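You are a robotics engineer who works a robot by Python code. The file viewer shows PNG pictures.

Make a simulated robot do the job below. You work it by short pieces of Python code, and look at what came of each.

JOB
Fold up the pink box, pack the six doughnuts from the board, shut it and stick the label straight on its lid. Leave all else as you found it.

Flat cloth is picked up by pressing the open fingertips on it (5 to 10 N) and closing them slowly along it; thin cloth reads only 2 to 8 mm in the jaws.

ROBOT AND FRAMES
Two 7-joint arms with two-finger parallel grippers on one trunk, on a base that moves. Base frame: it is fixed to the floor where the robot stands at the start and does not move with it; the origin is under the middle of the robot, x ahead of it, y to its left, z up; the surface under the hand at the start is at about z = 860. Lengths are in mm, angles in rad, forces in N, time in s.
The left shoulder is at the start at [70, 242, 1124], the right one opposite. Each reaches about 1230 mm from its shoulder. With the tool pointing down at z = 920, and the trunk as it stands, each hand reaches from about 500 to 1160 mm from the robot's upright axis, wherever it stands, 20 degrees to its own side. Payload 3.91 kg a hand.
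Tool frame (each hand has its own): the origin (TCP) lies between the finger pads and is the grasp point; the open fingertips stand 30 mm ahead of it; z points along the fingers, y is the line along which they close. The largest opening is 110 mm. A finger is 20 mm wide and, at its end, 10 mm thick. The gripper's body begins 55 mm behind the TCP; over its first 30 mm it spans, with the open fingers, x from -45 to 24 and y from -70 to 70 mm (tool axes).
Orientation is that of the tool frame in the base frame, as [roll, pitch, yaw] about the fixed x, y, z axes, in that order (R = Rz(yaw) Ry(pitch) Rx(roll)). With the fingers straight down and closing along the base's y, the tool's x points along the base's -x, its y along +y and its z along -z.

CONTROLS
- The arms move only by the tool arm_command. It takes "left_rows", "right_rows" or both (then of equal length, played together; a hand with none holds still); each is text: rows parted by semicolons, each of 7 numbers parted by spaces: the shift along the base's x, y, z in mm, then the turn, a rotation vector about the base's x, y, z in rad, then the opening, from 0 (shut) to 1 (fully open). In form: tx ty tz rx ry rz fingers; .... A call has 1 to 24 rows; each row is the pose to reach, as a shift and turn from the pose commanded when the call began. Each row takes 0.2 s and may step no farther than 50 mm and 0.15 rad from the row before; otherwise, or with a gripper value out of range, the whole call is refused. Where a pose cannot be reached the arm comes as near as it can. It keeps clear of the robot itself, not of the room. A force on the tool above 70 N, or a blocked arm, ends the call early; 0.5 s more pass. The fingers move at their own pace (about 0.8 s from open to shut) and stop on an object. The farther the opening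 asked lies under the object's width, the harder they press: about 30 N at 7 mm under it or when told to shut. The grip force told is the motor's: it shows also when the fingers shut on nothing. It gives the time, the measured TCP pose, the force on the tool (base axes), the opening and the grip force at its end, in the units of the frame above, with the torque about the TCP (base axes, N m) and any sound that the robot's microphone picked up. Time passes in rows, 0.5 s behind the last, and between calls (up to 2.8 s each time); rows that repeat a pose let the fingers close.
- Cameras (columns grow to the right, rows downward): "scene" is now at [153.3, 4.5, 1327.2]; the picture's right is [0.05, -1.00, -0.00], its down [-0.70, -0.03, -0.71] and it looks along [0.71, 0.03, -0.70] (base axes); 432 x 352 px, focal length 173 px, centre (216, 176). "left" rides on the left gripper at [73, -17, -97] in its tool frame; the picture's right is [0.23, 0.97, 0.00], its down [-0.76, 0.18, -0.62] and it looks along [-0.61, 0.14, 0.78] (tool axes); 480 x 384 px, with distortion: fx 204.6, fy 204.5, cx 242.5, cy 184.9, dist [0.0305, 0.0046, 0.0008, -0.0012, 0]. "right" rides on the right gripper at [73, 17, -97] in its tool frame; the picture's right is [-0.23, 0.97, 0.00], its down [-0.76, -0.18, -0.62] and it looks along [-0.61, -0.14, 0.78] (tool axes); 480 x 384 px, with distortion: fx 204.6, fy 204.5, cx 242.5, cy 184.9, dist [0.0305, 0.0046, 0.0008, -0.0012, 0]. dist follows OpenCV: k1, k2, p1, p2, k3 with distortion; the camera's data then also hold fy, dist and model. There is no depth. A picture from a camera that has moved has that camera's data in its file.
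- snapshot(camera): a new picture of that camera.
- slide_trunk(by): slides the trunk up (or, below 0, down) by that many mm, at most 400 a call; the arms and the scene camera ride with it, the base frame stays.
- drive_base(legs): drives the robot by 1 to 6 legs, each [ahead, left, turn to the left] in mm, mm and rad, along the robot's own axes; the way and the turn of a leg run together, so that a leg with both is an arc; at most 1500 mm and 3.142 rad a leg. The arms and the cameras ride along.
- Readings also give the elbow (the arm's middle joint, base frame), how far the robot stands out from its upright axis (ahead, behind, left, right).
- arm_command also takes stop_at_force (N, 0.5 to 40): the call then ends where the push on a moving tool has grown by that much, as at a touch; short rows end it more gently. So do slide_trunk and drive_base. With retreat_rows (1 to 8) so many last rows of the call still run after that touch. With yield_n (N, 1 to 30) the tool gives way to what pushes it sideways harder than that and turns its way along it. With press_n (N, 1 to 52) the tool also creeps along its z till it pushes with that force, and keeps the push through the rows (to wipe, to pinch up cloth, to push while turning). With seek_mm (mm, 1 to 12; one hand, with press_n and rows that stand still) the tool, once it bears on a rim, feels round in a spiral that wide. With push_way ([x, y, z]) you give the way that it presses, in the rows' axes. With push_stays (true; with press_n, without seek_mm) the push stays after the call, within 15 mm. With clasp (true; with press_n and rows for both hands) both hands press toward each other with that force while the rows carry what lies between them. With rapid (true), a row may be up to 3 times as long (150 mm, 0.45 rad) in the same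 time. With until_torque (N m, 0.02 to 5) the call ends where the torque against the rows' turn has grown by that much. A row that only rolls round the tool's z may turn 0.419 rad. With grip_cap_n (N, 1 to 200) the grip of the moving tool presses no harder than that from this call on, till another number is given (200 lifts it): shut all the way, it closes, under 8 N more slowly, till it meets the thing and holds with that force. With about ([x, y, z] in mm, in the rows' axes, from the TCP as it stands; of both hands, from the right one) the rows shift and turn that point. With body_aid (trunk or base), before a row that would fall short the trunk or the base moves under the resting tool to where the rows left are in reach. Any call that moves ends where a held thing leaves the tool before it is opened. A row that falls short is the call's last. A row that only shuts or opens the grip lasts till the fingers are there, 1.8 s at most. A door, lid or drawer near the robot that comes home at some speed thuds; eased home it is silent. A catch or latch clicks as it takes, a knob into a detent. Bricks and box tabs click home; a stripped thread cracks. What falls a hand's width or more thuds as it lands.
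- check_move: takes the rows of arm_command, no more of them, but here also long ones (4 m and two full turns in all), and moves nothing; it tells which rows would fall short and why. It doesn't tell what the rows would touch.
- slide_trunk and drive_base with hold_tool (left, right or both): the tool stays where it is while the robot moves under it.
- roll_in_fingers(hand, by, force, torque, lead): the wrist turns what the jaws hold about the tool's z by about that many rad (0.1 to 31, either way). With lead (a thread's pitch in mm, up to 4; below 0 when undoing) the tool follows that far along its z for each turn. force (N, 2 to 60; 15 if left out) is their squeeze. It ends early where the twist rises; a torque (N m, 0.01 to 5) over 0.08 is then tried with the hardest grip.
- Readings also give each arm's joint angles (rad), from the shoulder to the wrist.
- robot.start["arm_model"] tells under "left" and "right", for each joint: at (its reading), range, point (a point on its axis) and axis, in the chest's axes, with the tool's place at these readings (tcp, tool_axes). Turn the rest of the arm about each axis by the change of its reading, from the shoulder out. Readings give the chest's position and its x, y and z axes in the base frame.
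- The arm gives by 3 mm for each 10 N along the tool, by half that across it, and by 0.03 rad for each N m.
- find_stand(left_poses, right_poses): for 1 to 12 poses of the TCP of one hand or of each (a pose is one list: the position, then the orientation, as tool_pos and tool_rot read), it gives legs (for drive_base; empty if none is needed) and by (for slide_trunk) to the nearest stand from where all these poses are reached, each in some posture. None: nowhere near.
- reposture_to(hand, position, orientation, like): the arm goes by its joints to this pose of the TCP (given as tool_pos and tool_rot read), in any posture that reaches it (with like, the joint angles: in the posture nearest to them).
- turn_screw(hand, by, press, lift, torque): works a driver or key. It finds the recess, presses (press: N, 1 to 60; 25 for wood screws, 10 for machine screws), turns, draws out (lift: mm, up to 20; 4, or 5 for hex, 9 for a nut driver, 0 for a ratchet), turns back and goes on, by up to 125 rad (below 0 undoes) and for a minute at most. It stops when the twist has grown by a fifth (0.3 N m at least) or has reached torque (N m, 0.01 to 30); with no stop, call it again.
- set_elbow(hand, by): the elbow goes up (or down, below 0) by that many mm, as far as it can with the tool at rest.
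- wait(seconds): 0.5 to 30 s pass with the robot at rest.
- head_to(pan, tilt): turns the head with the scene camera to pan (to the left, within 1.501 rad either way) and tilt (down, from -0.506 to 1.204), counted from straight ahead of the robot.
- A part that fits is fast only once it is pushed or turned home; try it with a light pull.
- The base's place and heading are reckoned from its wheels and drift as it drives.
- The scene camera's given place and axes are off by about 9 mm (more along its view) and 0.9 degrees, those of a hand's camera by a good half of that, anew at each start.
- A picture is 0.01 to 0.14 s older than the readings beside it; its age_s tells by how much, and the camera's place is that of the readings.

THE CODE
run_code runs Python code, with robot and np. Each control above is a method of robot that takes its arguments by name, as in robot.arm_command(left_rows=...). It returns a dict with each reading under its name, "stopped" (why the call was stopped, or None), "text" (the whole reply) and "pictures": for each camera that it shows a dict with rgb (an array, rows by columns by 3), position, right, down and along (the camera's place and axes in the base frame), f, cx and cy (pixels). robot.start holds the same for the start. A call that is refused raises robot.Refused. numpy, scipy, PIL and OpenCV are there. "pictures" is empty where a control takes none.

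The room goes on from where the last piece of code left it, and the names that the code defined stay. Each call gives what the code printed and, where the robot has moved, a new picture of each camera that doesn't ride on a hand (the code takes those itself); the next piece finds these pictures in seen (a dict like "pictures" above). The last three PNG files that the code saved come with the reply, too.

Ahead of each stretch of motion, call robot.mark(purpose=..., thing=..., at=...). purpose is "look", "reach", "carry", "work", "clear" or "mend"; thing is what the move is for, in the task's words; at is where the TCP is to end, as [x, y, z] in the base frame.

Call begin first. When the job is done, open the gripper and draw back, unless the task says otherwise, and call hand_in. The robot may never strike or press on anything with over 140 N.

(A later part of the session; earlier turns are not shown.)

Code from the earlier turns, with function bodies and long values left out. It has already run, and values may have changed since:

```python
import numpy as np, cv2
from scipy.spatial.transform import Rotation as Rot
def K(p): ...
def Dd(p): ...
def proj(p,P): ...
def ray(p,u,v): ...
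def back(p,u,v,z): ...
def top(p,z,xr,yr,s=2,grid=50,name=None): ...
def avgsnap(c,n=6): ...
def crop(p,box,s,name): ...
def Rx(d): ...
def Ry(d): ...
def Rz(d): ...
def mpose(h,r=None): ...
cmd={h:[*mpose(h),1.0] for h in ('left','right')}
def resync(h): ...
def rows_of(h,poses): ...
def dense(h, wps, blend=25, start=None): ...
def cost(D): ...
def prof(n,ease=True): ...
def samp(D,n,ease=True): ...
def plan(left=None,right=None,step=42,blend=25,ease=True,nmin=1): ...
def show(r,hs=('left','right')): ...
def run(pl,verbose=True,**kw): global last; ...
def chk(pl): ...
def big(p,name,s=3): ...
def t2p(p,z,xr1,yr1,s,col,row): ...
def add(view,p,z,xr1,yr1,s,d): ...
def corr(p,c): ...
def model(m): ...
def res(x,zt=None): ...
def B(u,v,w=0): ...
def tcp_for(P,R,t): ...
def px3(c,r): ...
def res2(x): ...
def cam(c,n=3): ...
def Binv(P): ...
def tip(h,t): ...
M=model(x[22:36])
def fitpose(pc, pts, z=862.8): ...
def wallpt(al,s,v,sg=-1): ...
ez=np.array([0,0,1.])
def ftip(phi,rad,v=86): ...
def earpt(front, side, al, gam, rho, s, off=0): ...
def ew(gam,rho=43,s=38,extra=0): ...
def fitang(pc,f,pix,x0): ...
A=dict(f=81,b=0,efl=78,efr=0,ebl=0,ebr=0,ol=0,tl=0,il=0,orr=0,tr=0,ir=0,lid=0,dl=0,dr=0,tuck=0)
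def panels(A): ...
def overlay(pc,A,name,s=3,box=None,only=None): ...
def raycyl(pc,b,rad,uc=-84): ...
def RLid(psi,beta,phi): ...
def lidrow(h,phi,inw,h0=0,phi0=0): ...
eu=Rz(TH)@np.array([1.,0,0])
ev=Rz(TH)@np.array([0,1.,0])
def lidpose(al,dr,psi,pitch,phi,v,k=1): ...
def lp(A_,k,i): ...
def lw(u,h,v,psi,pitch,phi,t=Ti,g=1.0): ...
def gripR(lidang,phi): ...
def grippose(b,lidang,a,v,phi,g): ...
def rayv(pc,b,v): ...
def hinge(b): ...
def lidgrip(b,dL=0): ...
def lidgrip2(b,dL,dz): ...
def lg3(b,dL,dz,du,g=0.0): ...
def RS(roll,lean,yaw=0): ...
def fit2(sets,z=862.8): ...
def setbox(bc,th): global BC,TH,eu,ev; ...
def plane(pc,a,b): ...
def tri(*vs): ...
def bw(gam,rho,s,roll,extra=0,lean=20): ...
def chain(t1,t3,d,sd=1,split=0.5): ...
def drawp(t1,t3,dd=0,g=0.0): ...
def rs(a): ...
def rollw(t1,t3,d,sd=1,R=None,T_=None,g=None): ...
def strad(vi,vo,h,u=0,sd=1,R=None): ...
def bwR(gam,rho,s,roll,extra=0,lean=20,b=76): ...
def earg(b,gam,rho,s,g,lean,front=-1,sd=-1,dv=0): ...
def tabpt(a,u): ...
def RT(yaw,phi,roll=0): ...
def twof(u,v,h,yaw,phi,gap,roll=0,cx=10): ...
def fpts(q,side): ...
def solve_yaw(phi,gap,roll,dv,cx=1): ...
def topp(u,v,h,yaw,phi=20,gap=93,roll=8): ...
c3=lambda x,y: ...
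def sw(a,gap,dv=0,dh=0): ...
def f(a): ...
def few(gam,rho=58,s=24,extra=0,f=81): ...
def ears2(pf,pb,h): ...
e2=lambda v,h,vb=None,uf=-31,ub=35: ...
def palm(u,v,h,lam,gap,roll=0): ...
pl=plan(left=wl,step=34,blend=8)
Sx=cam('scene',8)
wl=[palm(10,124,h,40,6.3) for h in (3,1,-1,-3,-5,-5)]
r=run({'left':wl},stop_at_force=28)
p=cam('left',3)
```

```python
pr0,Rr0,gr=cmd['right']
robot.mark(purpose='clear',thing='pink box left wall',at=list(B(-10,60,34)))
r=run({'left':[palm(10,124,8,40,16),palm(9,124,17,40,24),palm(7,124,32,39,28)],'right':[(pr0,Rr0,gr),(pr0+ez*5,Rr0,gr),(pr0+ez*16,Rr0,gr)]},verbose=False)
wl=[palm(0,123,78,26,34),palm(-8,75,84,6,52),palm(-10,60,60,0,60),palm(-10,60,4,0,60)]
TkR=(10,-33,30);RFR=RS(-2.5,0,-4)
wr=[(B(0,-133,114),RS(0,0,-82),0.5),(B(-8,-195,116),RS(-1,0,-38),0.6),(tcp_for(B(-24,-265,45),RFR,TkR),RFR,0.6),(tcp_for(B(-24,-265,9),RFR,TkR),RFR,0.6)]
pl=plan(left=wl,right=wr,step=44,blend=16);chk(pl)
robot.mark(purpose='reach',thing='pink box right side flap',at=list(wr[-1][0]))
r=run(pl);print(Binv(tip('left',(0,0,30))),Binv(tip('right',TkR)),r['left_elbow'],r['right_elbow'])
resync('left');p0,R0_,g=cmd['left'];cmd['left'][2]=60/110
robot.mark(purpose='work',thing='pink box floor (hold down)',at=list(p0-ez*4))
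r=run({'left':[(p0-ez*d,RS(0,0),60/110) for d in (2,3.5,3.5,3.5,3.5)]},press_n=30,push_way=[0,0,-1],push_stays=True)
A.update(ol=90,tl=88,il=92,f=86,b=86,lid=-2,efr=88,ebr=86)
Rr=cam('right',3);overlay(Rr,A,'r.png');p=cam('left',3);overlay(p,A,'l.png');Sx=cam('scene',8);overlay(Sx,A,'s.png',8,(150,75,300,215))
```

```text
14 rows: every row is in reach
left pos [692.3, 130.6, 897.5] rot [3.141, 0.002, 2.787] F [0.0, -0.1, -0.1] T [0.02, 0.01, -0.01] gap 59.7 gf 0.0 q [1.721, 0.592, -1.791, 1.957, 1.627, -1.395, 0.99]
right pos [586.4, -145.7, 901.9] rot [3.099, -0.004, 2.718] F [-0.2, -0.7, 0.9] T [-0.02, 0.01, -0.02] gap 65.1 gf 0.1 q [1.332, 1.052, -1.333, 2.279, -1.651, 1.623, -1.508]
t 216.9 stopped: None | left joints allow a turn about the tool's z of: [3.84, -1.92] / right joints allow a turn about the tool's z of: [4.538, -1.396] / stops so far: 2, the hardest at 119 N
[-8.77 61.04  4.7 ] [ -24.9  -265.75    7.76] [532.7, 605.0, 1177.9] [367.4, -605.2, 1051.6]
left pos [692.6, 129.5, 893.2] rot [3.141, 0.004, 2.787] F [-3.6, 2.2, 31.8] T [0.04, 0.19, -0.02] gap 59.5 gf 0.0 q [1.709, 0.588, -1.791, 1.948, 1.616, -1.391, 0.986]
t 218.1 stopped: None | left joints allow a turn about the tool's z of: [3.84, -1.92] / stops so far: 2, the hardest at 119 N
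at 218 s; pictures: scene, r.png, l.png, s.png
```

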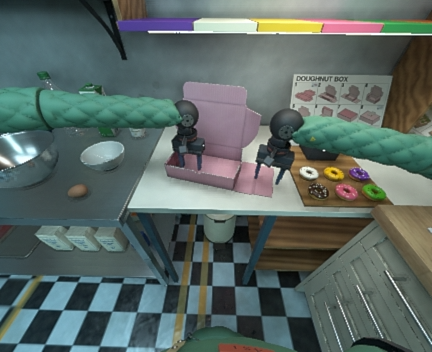

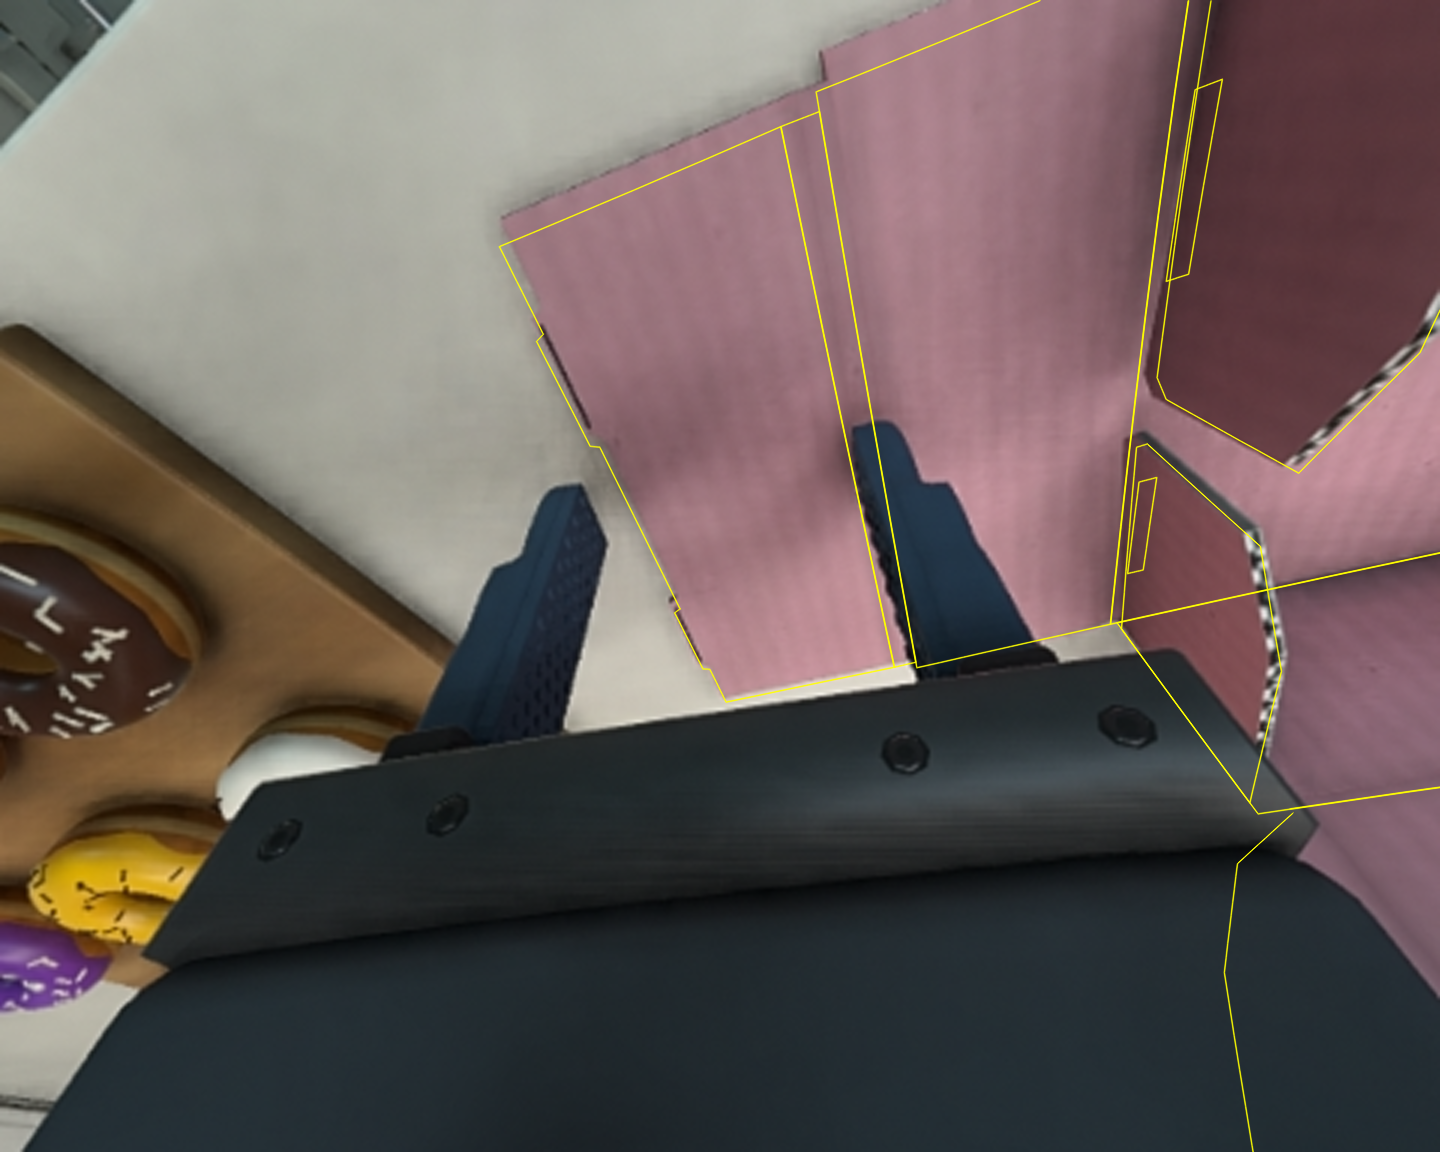

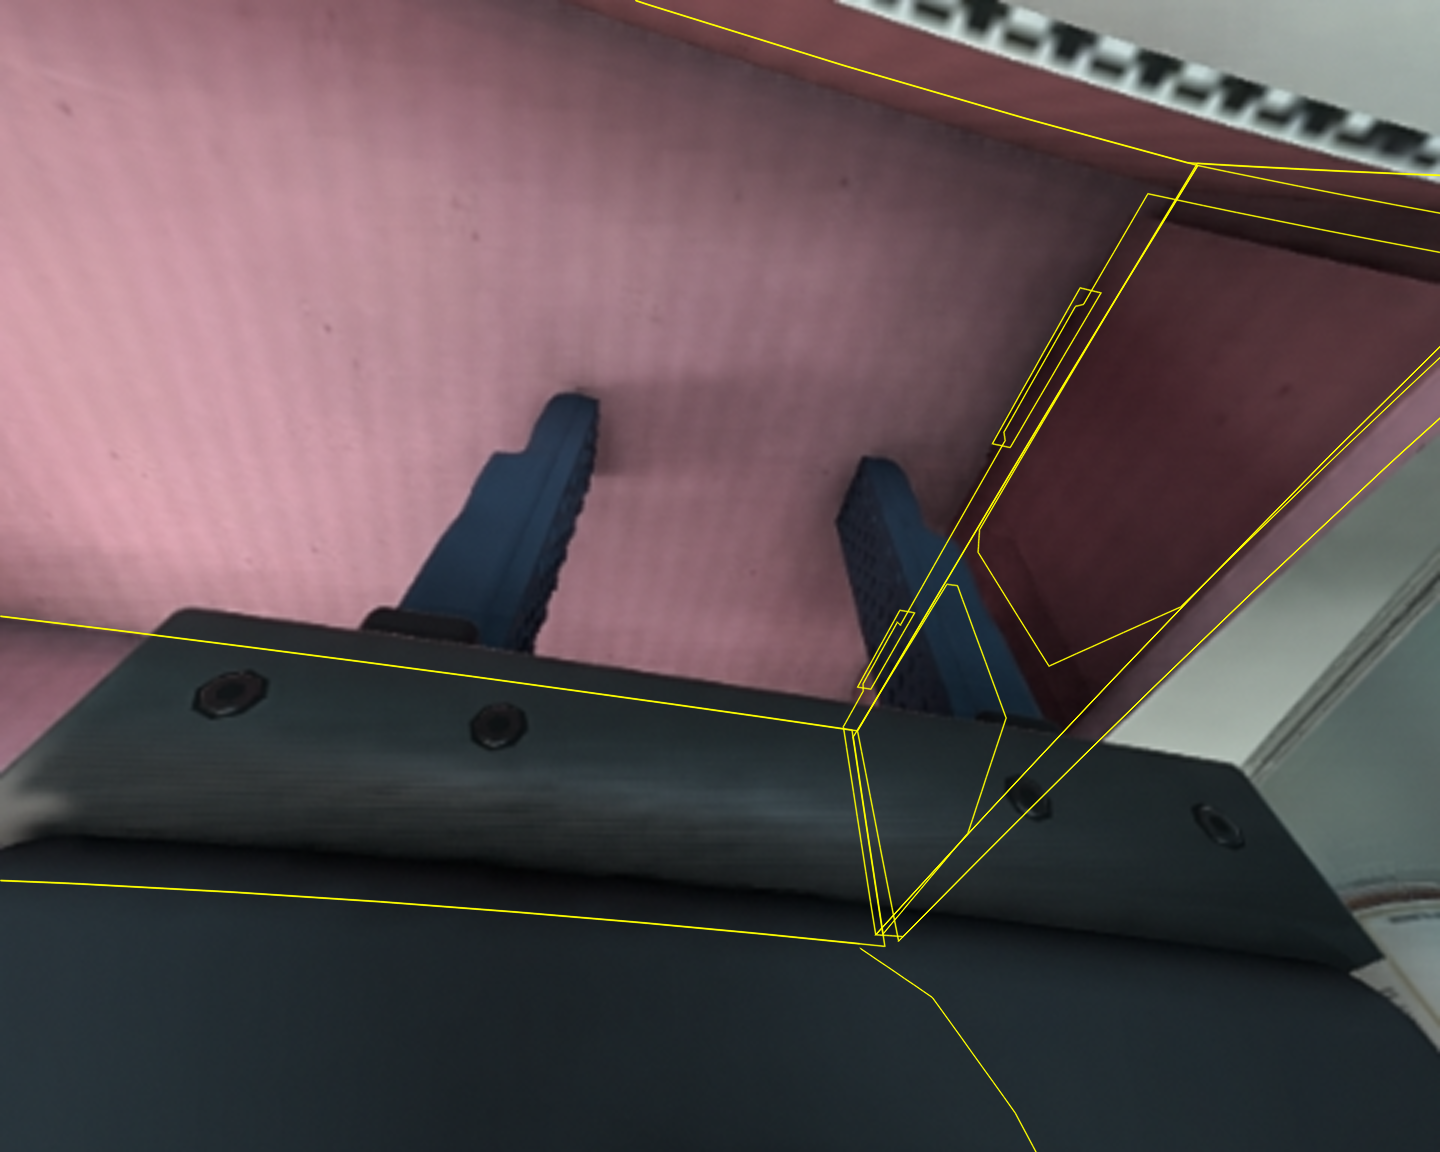

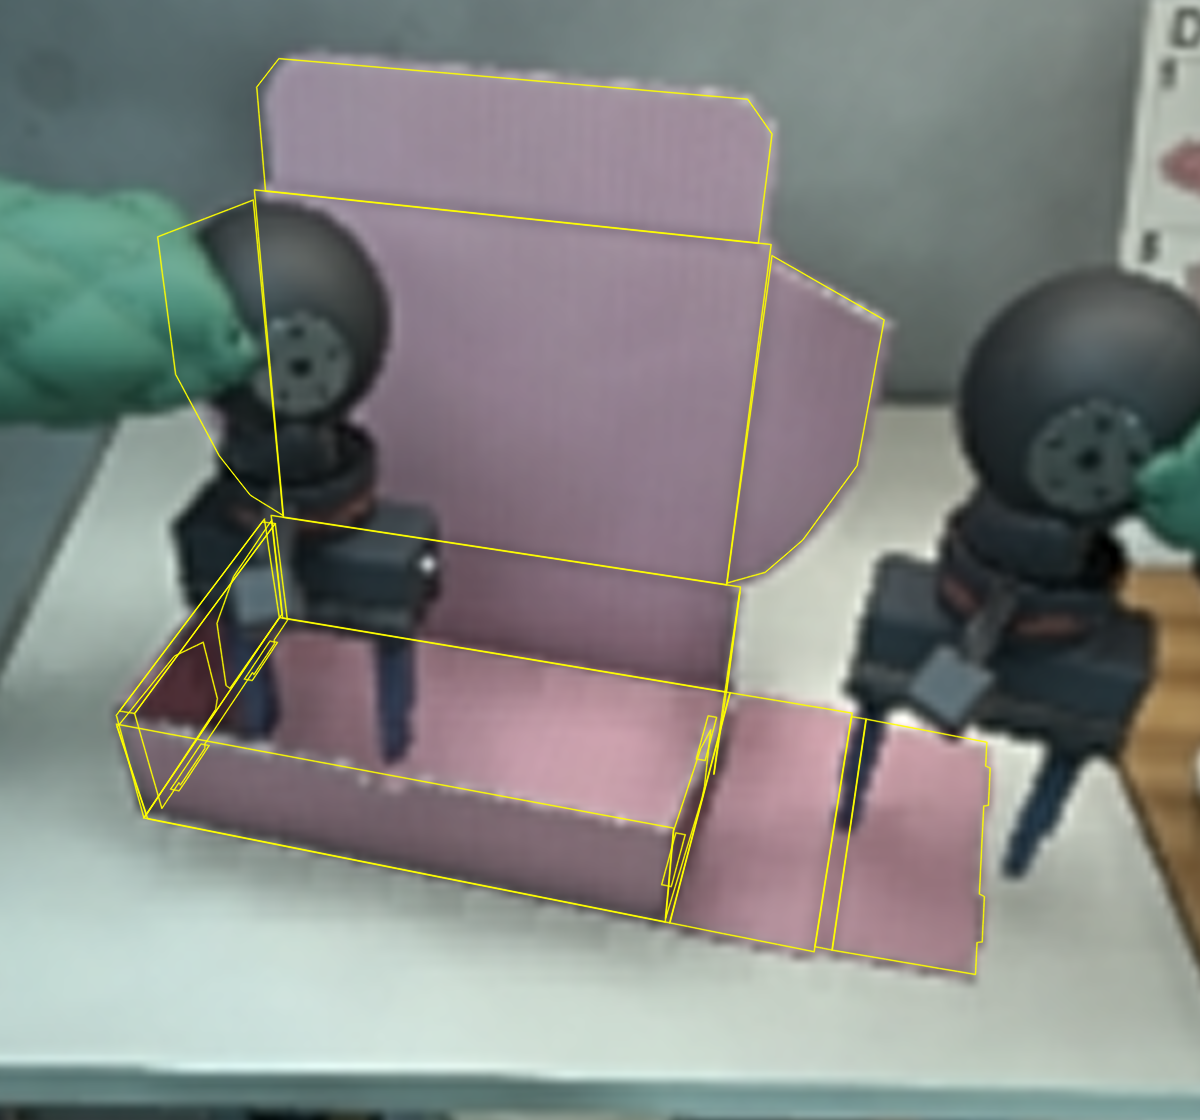

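```python
bc,th=fit2([(Rr,[(M['iFR'],(503,217)),(M['iBR'],(724,697)),((-84,-192),(821,51)),((-59,-262.5),(541,324)),((-31,-262.5),(587,429))]),(p,[((-81,120.5),(1150,212))])])
setbox(bc,th)
resync('right');cmd['right'][2]=0.6;print(Binv(tip('right',TkR)))
RFR=RS(-2.5,0,-4)
ps=[(tcp_for(B(-22,v_,w_),RFR,TkR),RFR,0.6) for v_,w_ in ((-264,4),(-263,1.5),(-262.7,0),(-262.7,-1.5),(-262.7,-3),(-262.7,-4.5),(-262.7,-6))]
robot.mark(purpose='reach',thing='pink box right side flap',at=list(ps[3][0]))
r=run({'right':ps},stop_at_force=3,verbose=False)
print(Binv(tip('right',TkR)),Binv(tip('right',(0,33,30))),r['stopped'])
resync('right');p0,R0_,g=cmd['right']
robot.mark(purpose='work',thing='pink box right inner wall (fold up)',at=list(B(0,-198,62)))
r=run({'right':[(p0+ev*a-ez*b,R0_,g) for a,b in ((1,0),(2,0.3),(2.5,0.6),(2.5,1),(2.5,1.3))]},press_n=8,push_way=list(ev))
c=Binv(tip('right',TkR));print(c)
ok=c[1]<-255 and np.dot(r['right_force'],ev)<-3
if ok:
    resync('right');p0,R0_,g=cmd['right'];c0=tip('right',TkR);ay=R0_[:,1]
    def siderowR(h,phi,inw):
        R=Rot.from_rotvec(np.radians(phi)*ay).as_matrix()@R0_
        return (tcp_for(c0+ez*h+ev*(inw+132-np.sqrt(132**2-h*h)),R,TkR),R,0.6)
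    ps=[siderowR(*a) for a in [(-0.3,0,0.4),(1.5,1,0.6),(4,4,0.8),(7,9,1.0),(10,14,1.3),(13,18,1.6)]]
    r=run({'right':ps},press_n=8,push_way=list(ev))
    c=Binv(tip('right',TkR));print(c)
    if np.dot(r['right_force'],ev)<-3:
        resync('right');p0,R0_,g=cmd['right'];r0=np.hypot(-c[1]-194,c[2]+1);print(r0)
        def sidepR(al,dr):
            a=np.radians(al);return (tcp_for(B(c[0],-194-(r0-dr)*np.cos(a),-1+(r0-dr)*np.sin(a)),R0_,TkR),R0_,0.6)
        ps=[sidepR(*a) for a in [(12,0.7),(16,1.3),(21,1.8),(27,2.3),(34,2.9),(41,3.6),(48,4.5)]]
        r=run({'right':ps});print(Binv(tip('right',TkR)),r['right_elbow'],r['left_force'])
Rr=cam('right',3);A.update(orr=3,tr=25,ir=25);overlay(Rr,A,'r.png');Sx=cam('scene',8);overlay(Sx,A,'s.png',8,(150,75,300,215))
```

```text
fit [681.38  70.95] -21.50747014322367 res [[-0.2, 0.4], [1.5, -0.1], [-2.8, -0.2], [1.1, -0.4], [-0.6, -0.7], [1.0, 1.0]]
[ -21.08 -267.64    7.66]
[ -21.37 -262.87   -1.75] [  -6.98 -197.75    1.17] stopped in row 7 (right hand): the force on the tool changed by as much as was asked; the commanded pose now lies on the row's line, as far along as the tool got
right pos [589.4, -139.4, 891.8] rot [3.101, 0.003, 2.698] F [-4.6, -9.5, 2.9] T [-0.29, 0.17, 0.12] gap 67.0 gf 4.5 q [1.316, 1.03, -1.346, 2.267, -1.681, 1.621, -1.477]
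t 221.2 stopped: None | right joints allow a turn about the tool's z of: [4.538, -1.396] / stops so far: 2, the hardest at 119 N
[ -20.5  -260.43   -2.34]
right pos [595.5, -142.2, 899.6] rot [3.099, -0.312, 2.709] F [-1.3, -8.5, 0.8] T [-0.2, 0.0, 0.2] gap 66.9 gf 3.7 q [1.29, 1.018, -1.3, 2.131, -1.372, 1.641, -1.587]
t 222.8 stopped: None | right joints allow a turn about the tool's z of: [4.538, -1.396] / stops so far: 2, the hardest at 119 N
[ -22.68 -260.34   10.01]
67.244753052943
right pos [607.4, -117.0, 936.1] rot [3.103, -0.311, 2.708] F [-1.7, -3.9, 1.7] T [-0.12, 0.09, 0.08] gap 65.9 gf 2.0 q [1.333, 0.963, -1.274, 2.11, -1.328, 1.681, -1.536]
t 224.6 stopped: None | right joints allow a turn about the tool's z of: [4.538, -1.396] / stops so far: 2, the hardest at 119 N
[ -20.82 -232.64   46.61] [402.2, -577.1, 1046.1] [-3.5, 4.6, 31.7]
at 225 s; pictures: scene, r.png, s.png
```

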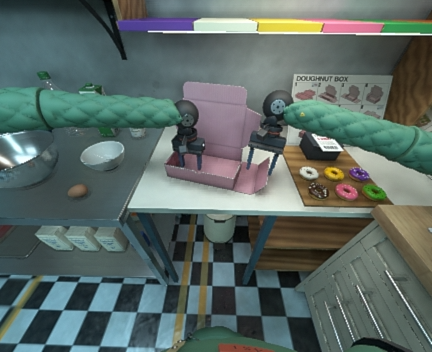

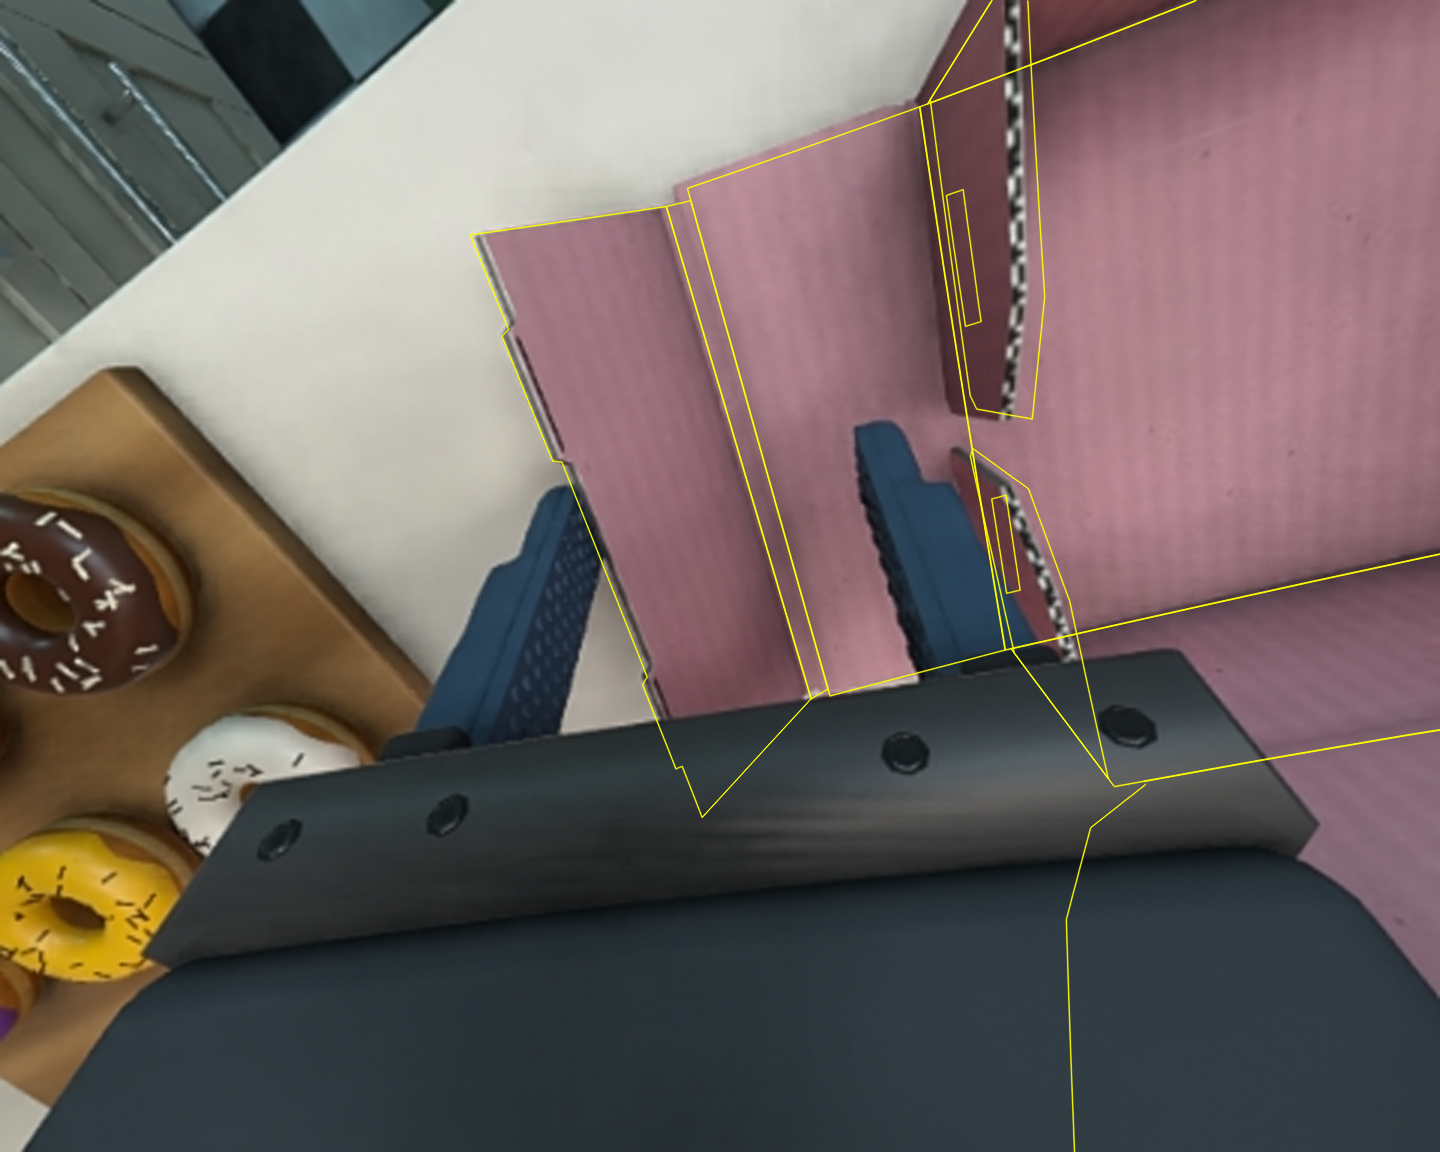

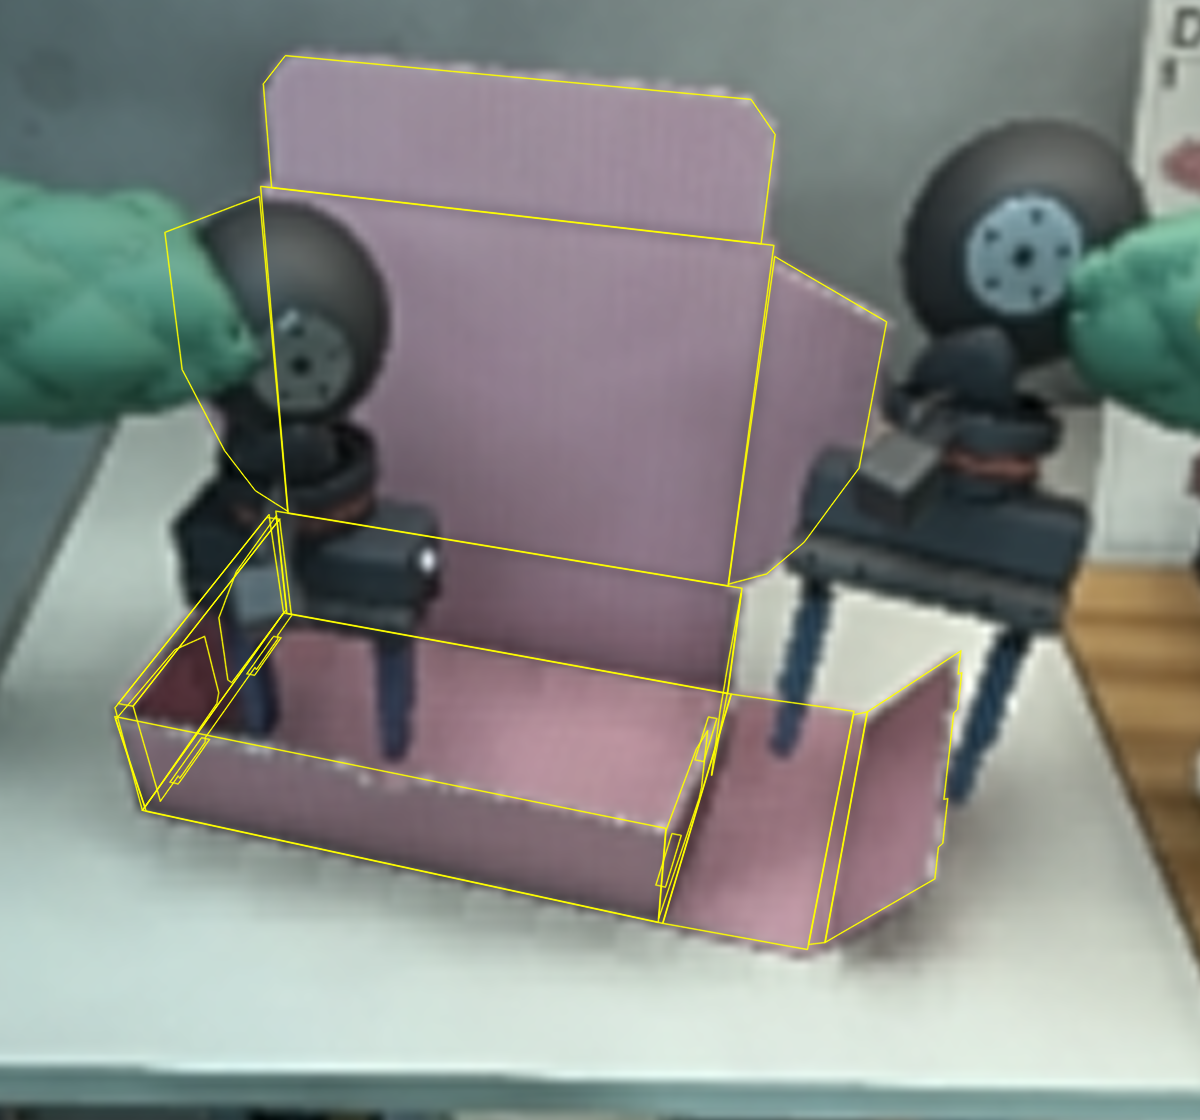

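```python
resync('right');cmd['right'][2]=0.6
RV=RS(0,0,0)
tgt=B(-4,-198,62)
pl=plan(right=[(tgt,RV,0.0)],step=20,nmin=6,ease=False);pl['right'].append((tgt,RV,0.0))
robot.mark(purpose='reach',thing='pink box right inner wall',at=list(tgt))
r=run(pl);c=Binv(mpose('right')[0]);print(c,r['left_force'])
Rr=cam('right');A.update(orr=1,tr=44,ir=45,efr=85,ebr=83);overlay(Rr,A,'r.png');print(c-chain(1,90,55.3,-1))
```

```text
right pos [606.1, -112.6, 923.6] rot [3.135, -0.018, 2.77] F [0.8, -4.1, 2.0] T [0.01, 0.42, 0.07] gap 2.4 gf 30.0 q [1.36, 0.949, -1.319, 2.218, -1.611, 1.7, -1.518]
t 226.2 stopped: None | right joints allow a turn about the tool's z of: [4.538, -1.396] / stops so far: 2, the hardest at 119 N
[  -2.74 -198.37   60.8 ] [-4.5, 6.7, 31.7]
[-2.74 -1.12  0.03]
at 226 s; pictures: scene, r.png
```

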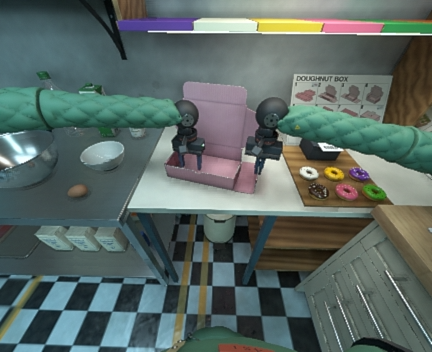

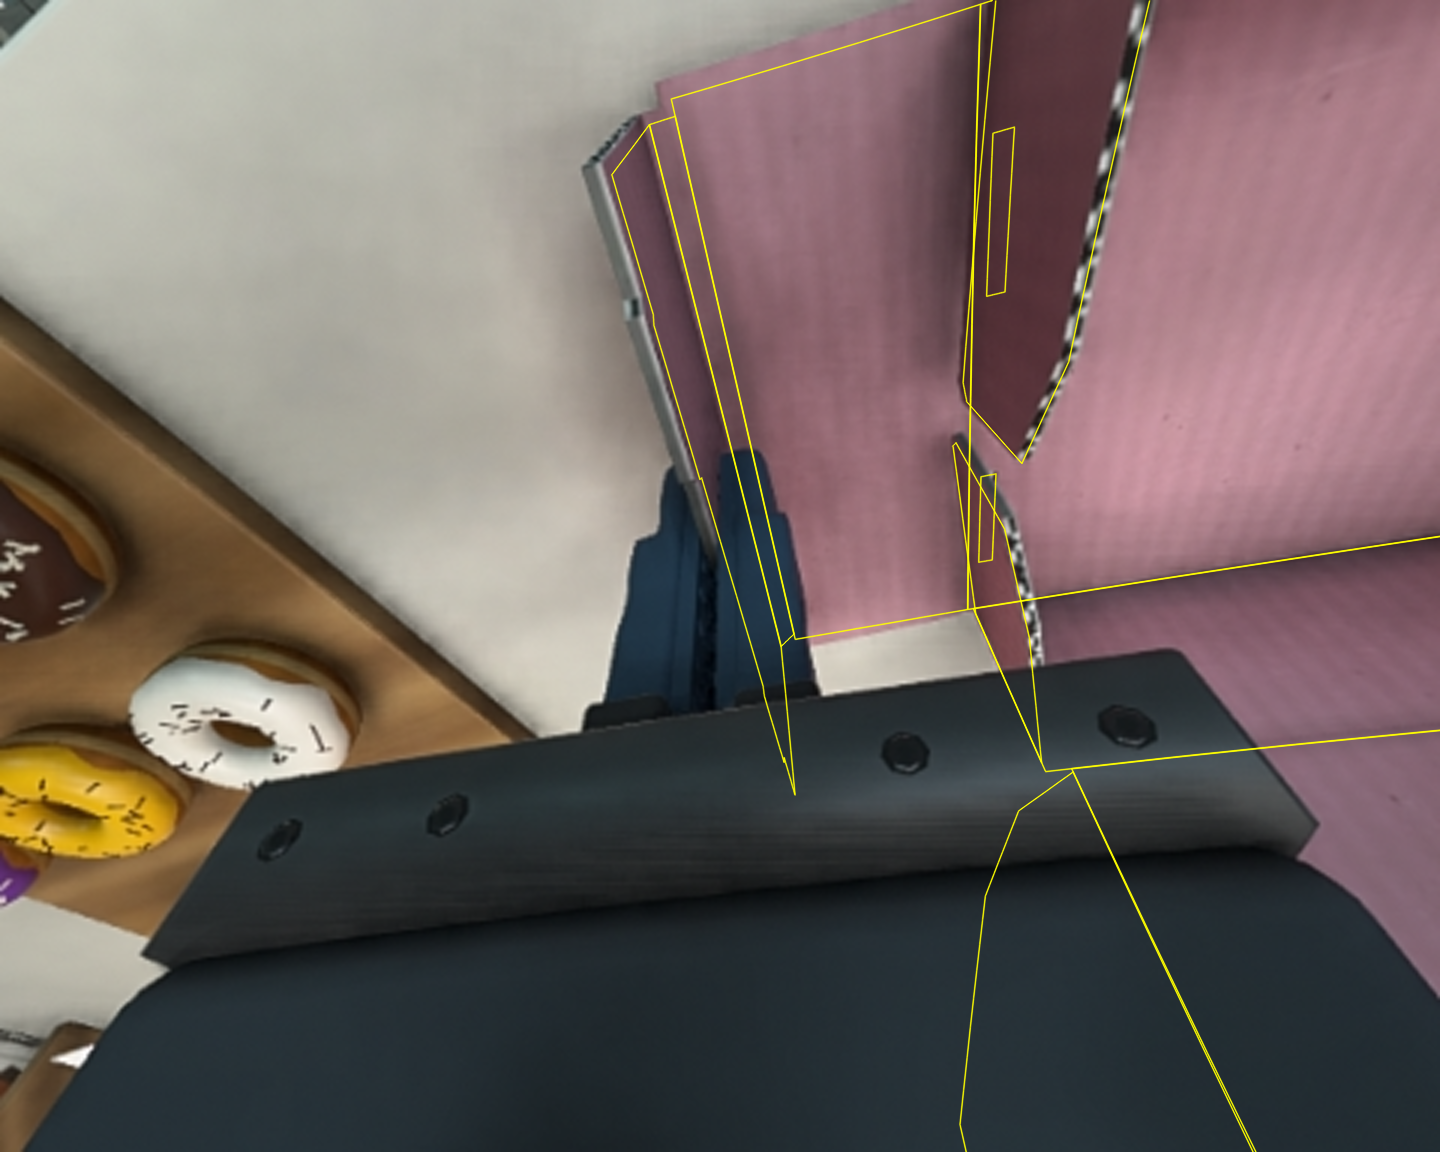

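```python
p0,R0_,g=cmd['right'];off=Binv(mpose('right')[0])-chain(1,90,55.3,-1);offc=Binv(p0)-Binv(mpose('right')[0]);print(off,offc)
def drawpR(t1,t3,dd=0,g=0.0):
    return (B(*(chain(t1,t3,55.3-dd,-1)+off+offc*0.5)),Rot.from_rotvec(-np.radians(t3-90)*eu).as_matrix()@R0_,g)
ps=[drawpR(*a) for a in [(5,90),(13,91),(24,93),(36,96,.3),(48,99,.6),(60,102,1),(71,105,1.3),(80,108,1.5),(87,110,1.5),(89.5,110,1.5)]]
print(ps[-1][1][:,2]);pl={'right':ps};chk(pl)
robot.mark(purpose='work',thing='pink box right side wall (fold up)',at=list(ps[-1][0]))
r=run(pl,stop_at_force=20);print(Binv(mpose('right')[0]),r['right_elbow'],r['left_force'])
Rr=cam('right');A.update(orr=90,tr=10,ir=10,efr=90,ebr=90);overlay(Rr,A,'r.png');Sx=cam('scene',6);overlay(Sx,A,'s.png',8,(150,65,300,205))
```

```text
[-2.74 -1.12  0.03] [-1.26  0.37  1.2 ]
[-0.13 -0.32 -0.94]
10 rows: every row is in reach
right pos [636.3, -30.9, 984.8] rot [-2.791, -0.008, 2.769] F [-1.3, -1.8, 4.4] T [-0.17, 0.36, -0.01] gap 2.3 gf 30.3 q [1.822, 0.642, -1.756, 2.028, -1.346, 1.798, -1.405]
t 231.3 stopped: None | right joints allow a turn about the tool's z of: [0.873, -1.571] / stops so far: 2, the hardest at 119 N
[  -4.6  -111.28  122.  ] [511.6, -447.4, 1218.6] [-0.5, -0.3, 31.0]
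at 231 s; pictures: scene, r.png, s.png
```

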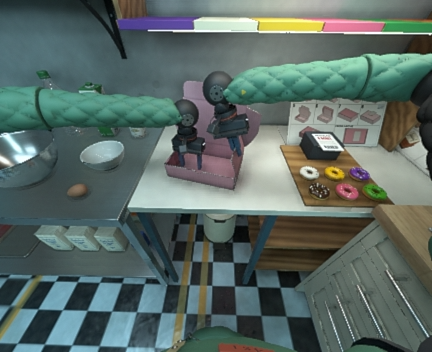

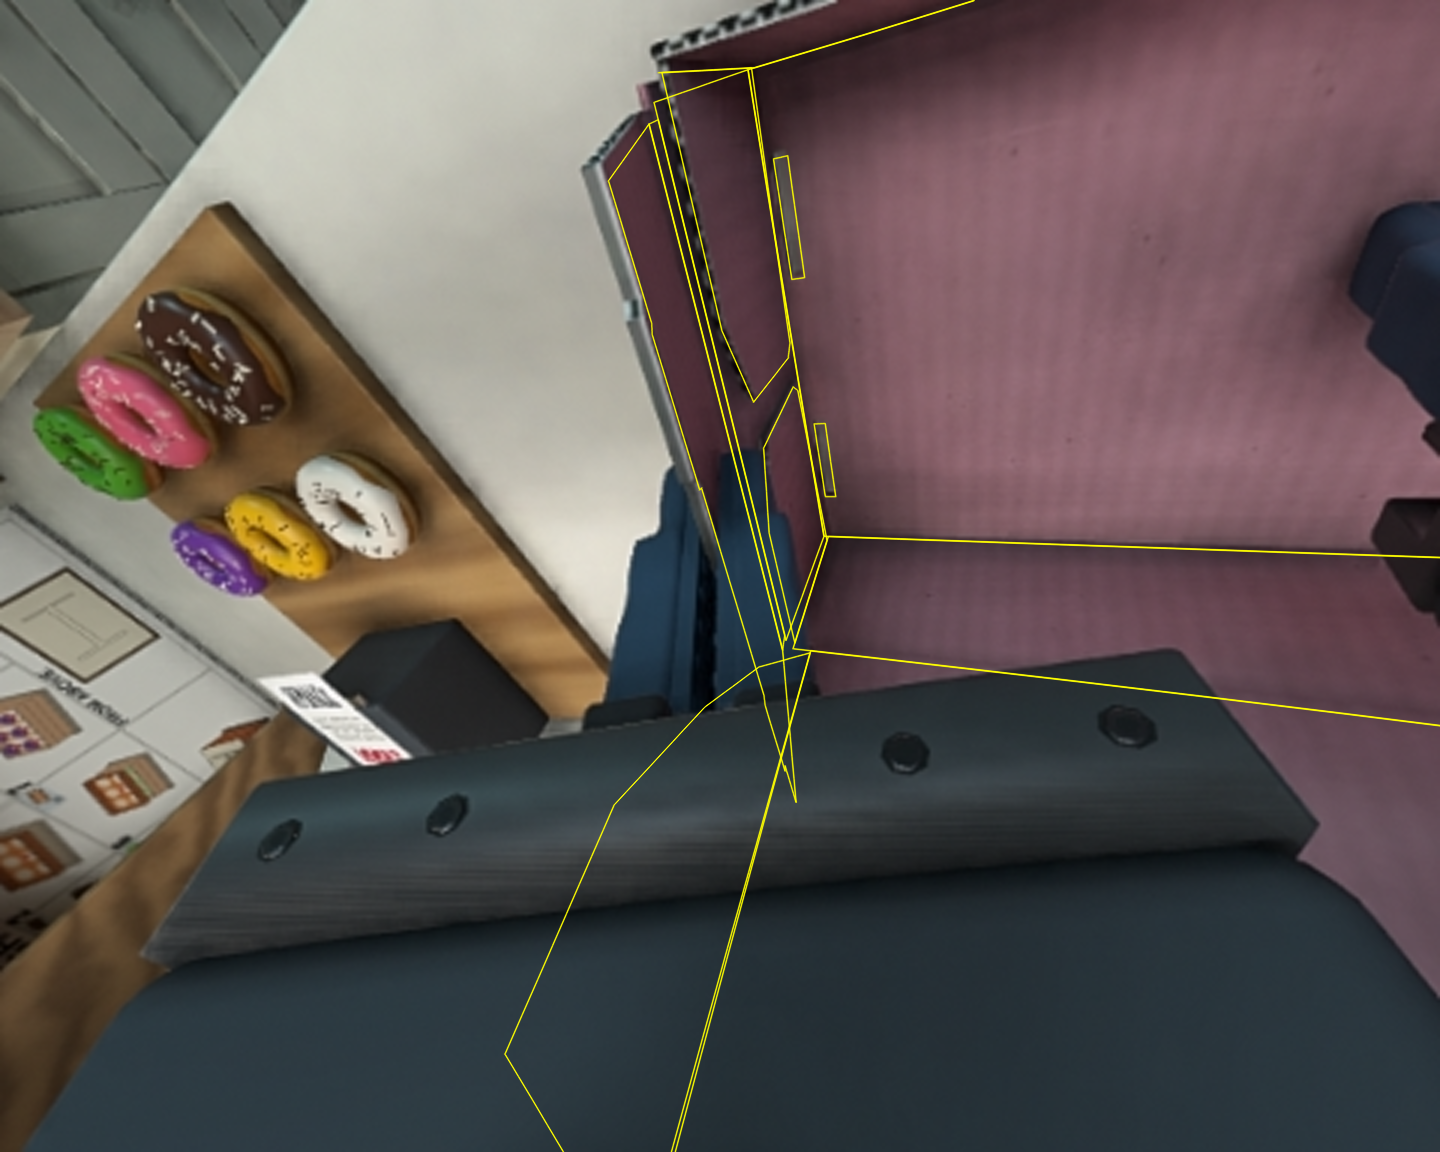

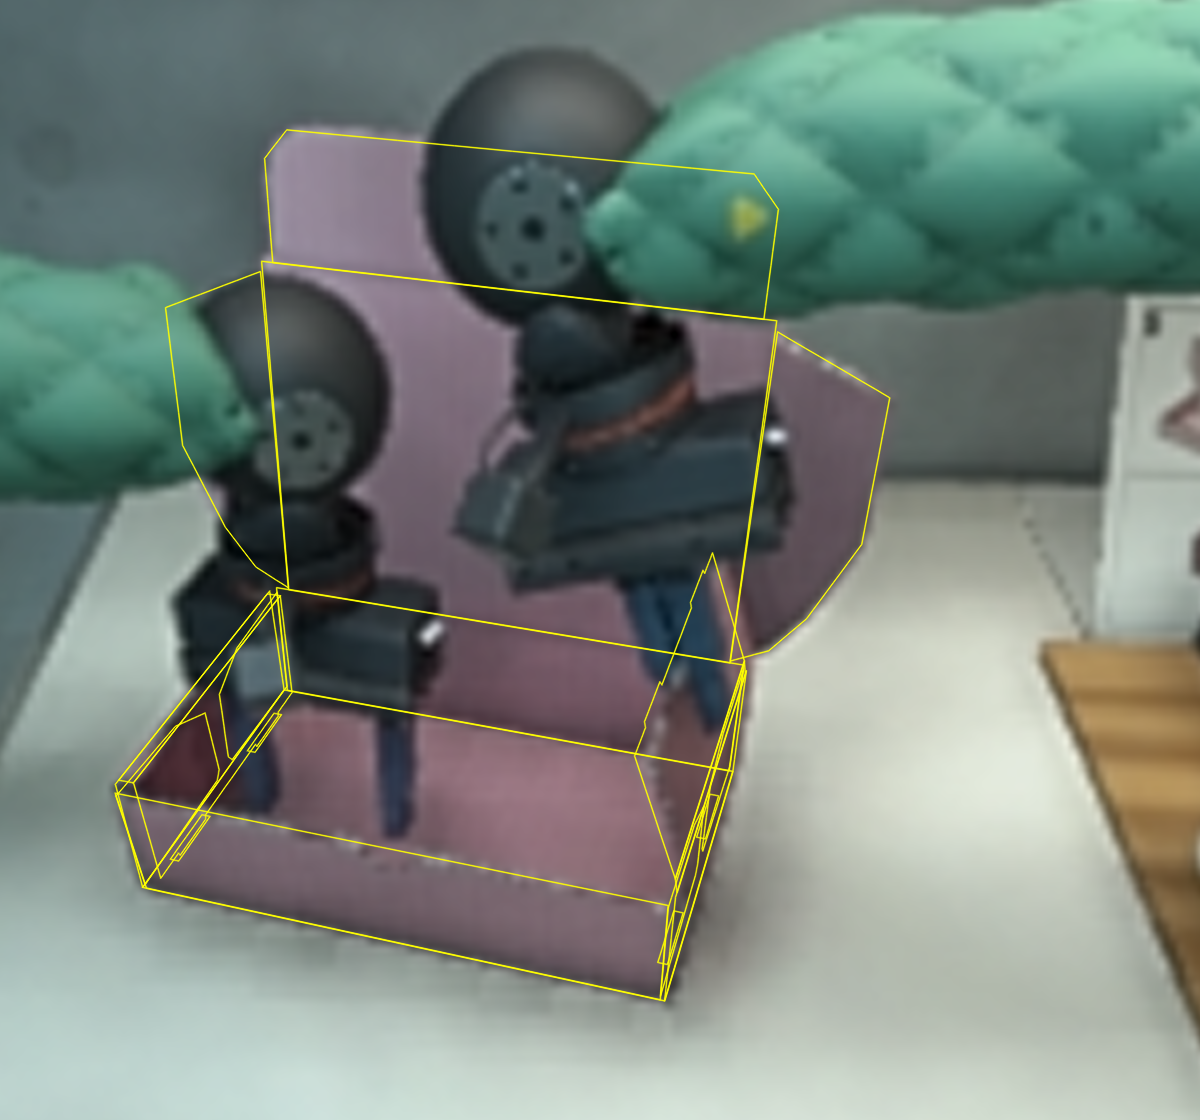

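```python
uR=-4
def po(w_,h,roll,gap):   # by the outer pad's tip edge
    R=RS(roll,0);return (tcp_for(B(uR,-w_,h),R,(0,-gap/2,30)),R,gap/110)
def pi_(w_,h,roll,gap):  # by the inner pad's tip edge
    R=RS(roll,0);return (tcp_for(B(uR,-w_,h),R,(0,gap/2,30)),R,gap/110)
print(Binv(tip('right',(0,-1.2,30))))
ps=[po(122,95,19,14),po(120,95,17,30),po(116,94,14,43),po(110.5,91.5,10,43),po(104,85.5,6,43),po(99,77,2,43),po(97,70,0,43),po(96.3,65.8,0,43),po(96.3,65.8,0,32),po(96.3,66.5,0,22),pi_(75.5,70,3,22),pi_(77,72.5,5,34),pi_(78,72.5,5,47),pi_(78.5,71,5,59),pi_(79.5,63,3,59)]
for q in ps: print(Binv(q[0]+q[1]@np.array([0,-q[2]*55,30])).round(1),Binv(q[0]+q[1]@np.array([0,q[2]*55,30])).round(1),Binv(q[0]+q[1]@np.array([0,70,-55])).round(0))
pl={'right':ps};chk(pl)
robot.mark(purpose='work',thing='pink box right inner wall (roll over)',at=list(ps[-1][0]))
r=run(pl);print(Binv(mpose('right')[0]),r['right_elbow'],r['left_force'])
Rr=cam('right');A.update(orr=88,tr=50,ir=52,efr=90,ebr=90,f=84);overlay(Rr,A,'r.png');Sx=cam('scene',6);overlay(Sx,A,'s.png',8,(150,65,300,205))
```

```text
[  -4.79 -122.71   94.24]
[  -4. -122.   95.] [  -4.  -108.8   90.4] [ -4. -22. 150.]
[  -4. -120.   95.] [ -4.  -91.3  86.2] [ -4. -14. 151.]
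[  -4. -116.   94.] [ -4.  -74.3  83.6] [ -4.  -7. 154.]
[  -4.  -110.5   91.5] [ -4.  -68.2  84. ] [ -4.  -6. 159.]
[  -4.  -104.    85.5] [ -4.  -61.2  81. ] [ -4.  -4. 160.]
[ -4. -99.  77.] [ -4.  -56.   75.5] [ -4.  -5. 159.]
[ -4. -97.  70.] [ -4. -54.  70.] [ -4.  -6. 155.]
[ -4.  -96.3  65.8] [ -4.  -53.3  65.8] [ -4.  -5. 151.]
[ -4.  -96.3  65.8] [ -4.  -64.3  65.8] [ -4. -10. 151.]
[ -4.  -96.3  66.5] [ -4.  -74.3  66.5] [ -4. -15. 151.]
[ -4.  -97.5  71.2] [ -4.  -75.5  70. ] [ -4. -12. 152.]
[  -4.  -110.9   75.5] [ -4.  -77.   72.5] [ -4. -17. 153.]
[  -4.  -124.8   76.6] [ -4.  -78.   72.5] [ -4. -24. 153.]
[  -4.  -137.3   76.1] [ -4.  -78.5  71. ] [ -4. -31. 152.]
[  -4.  -138.4   66.1] [ -4.  -79.5  63. ] [ -4. -35. 146.]
15 rows: every row is in reach
right pos [635.7, -27.7, 956.4] rot [-3.089, -0.006, 2.769] F [-0.6, -1.1, 3.7] T [-0.13, 0.07, -0.04] gap 59.0 gf 0.9 q [1.747, 0.754, -1.696, 2.108, -1.457, 1.55, -1.424]
t 234.7 stopped: None | right joints allow a turn about the tool's z of: [4.363, -1.571] / stops so far: 2, the hardest at 119 N
[  -6.33 -108.53   93.6 ] [484.8, -497.0, 1180.5] [0.1, 3.8, 28.3]
at 235 s; pictures: scene, r.png, s.png
```

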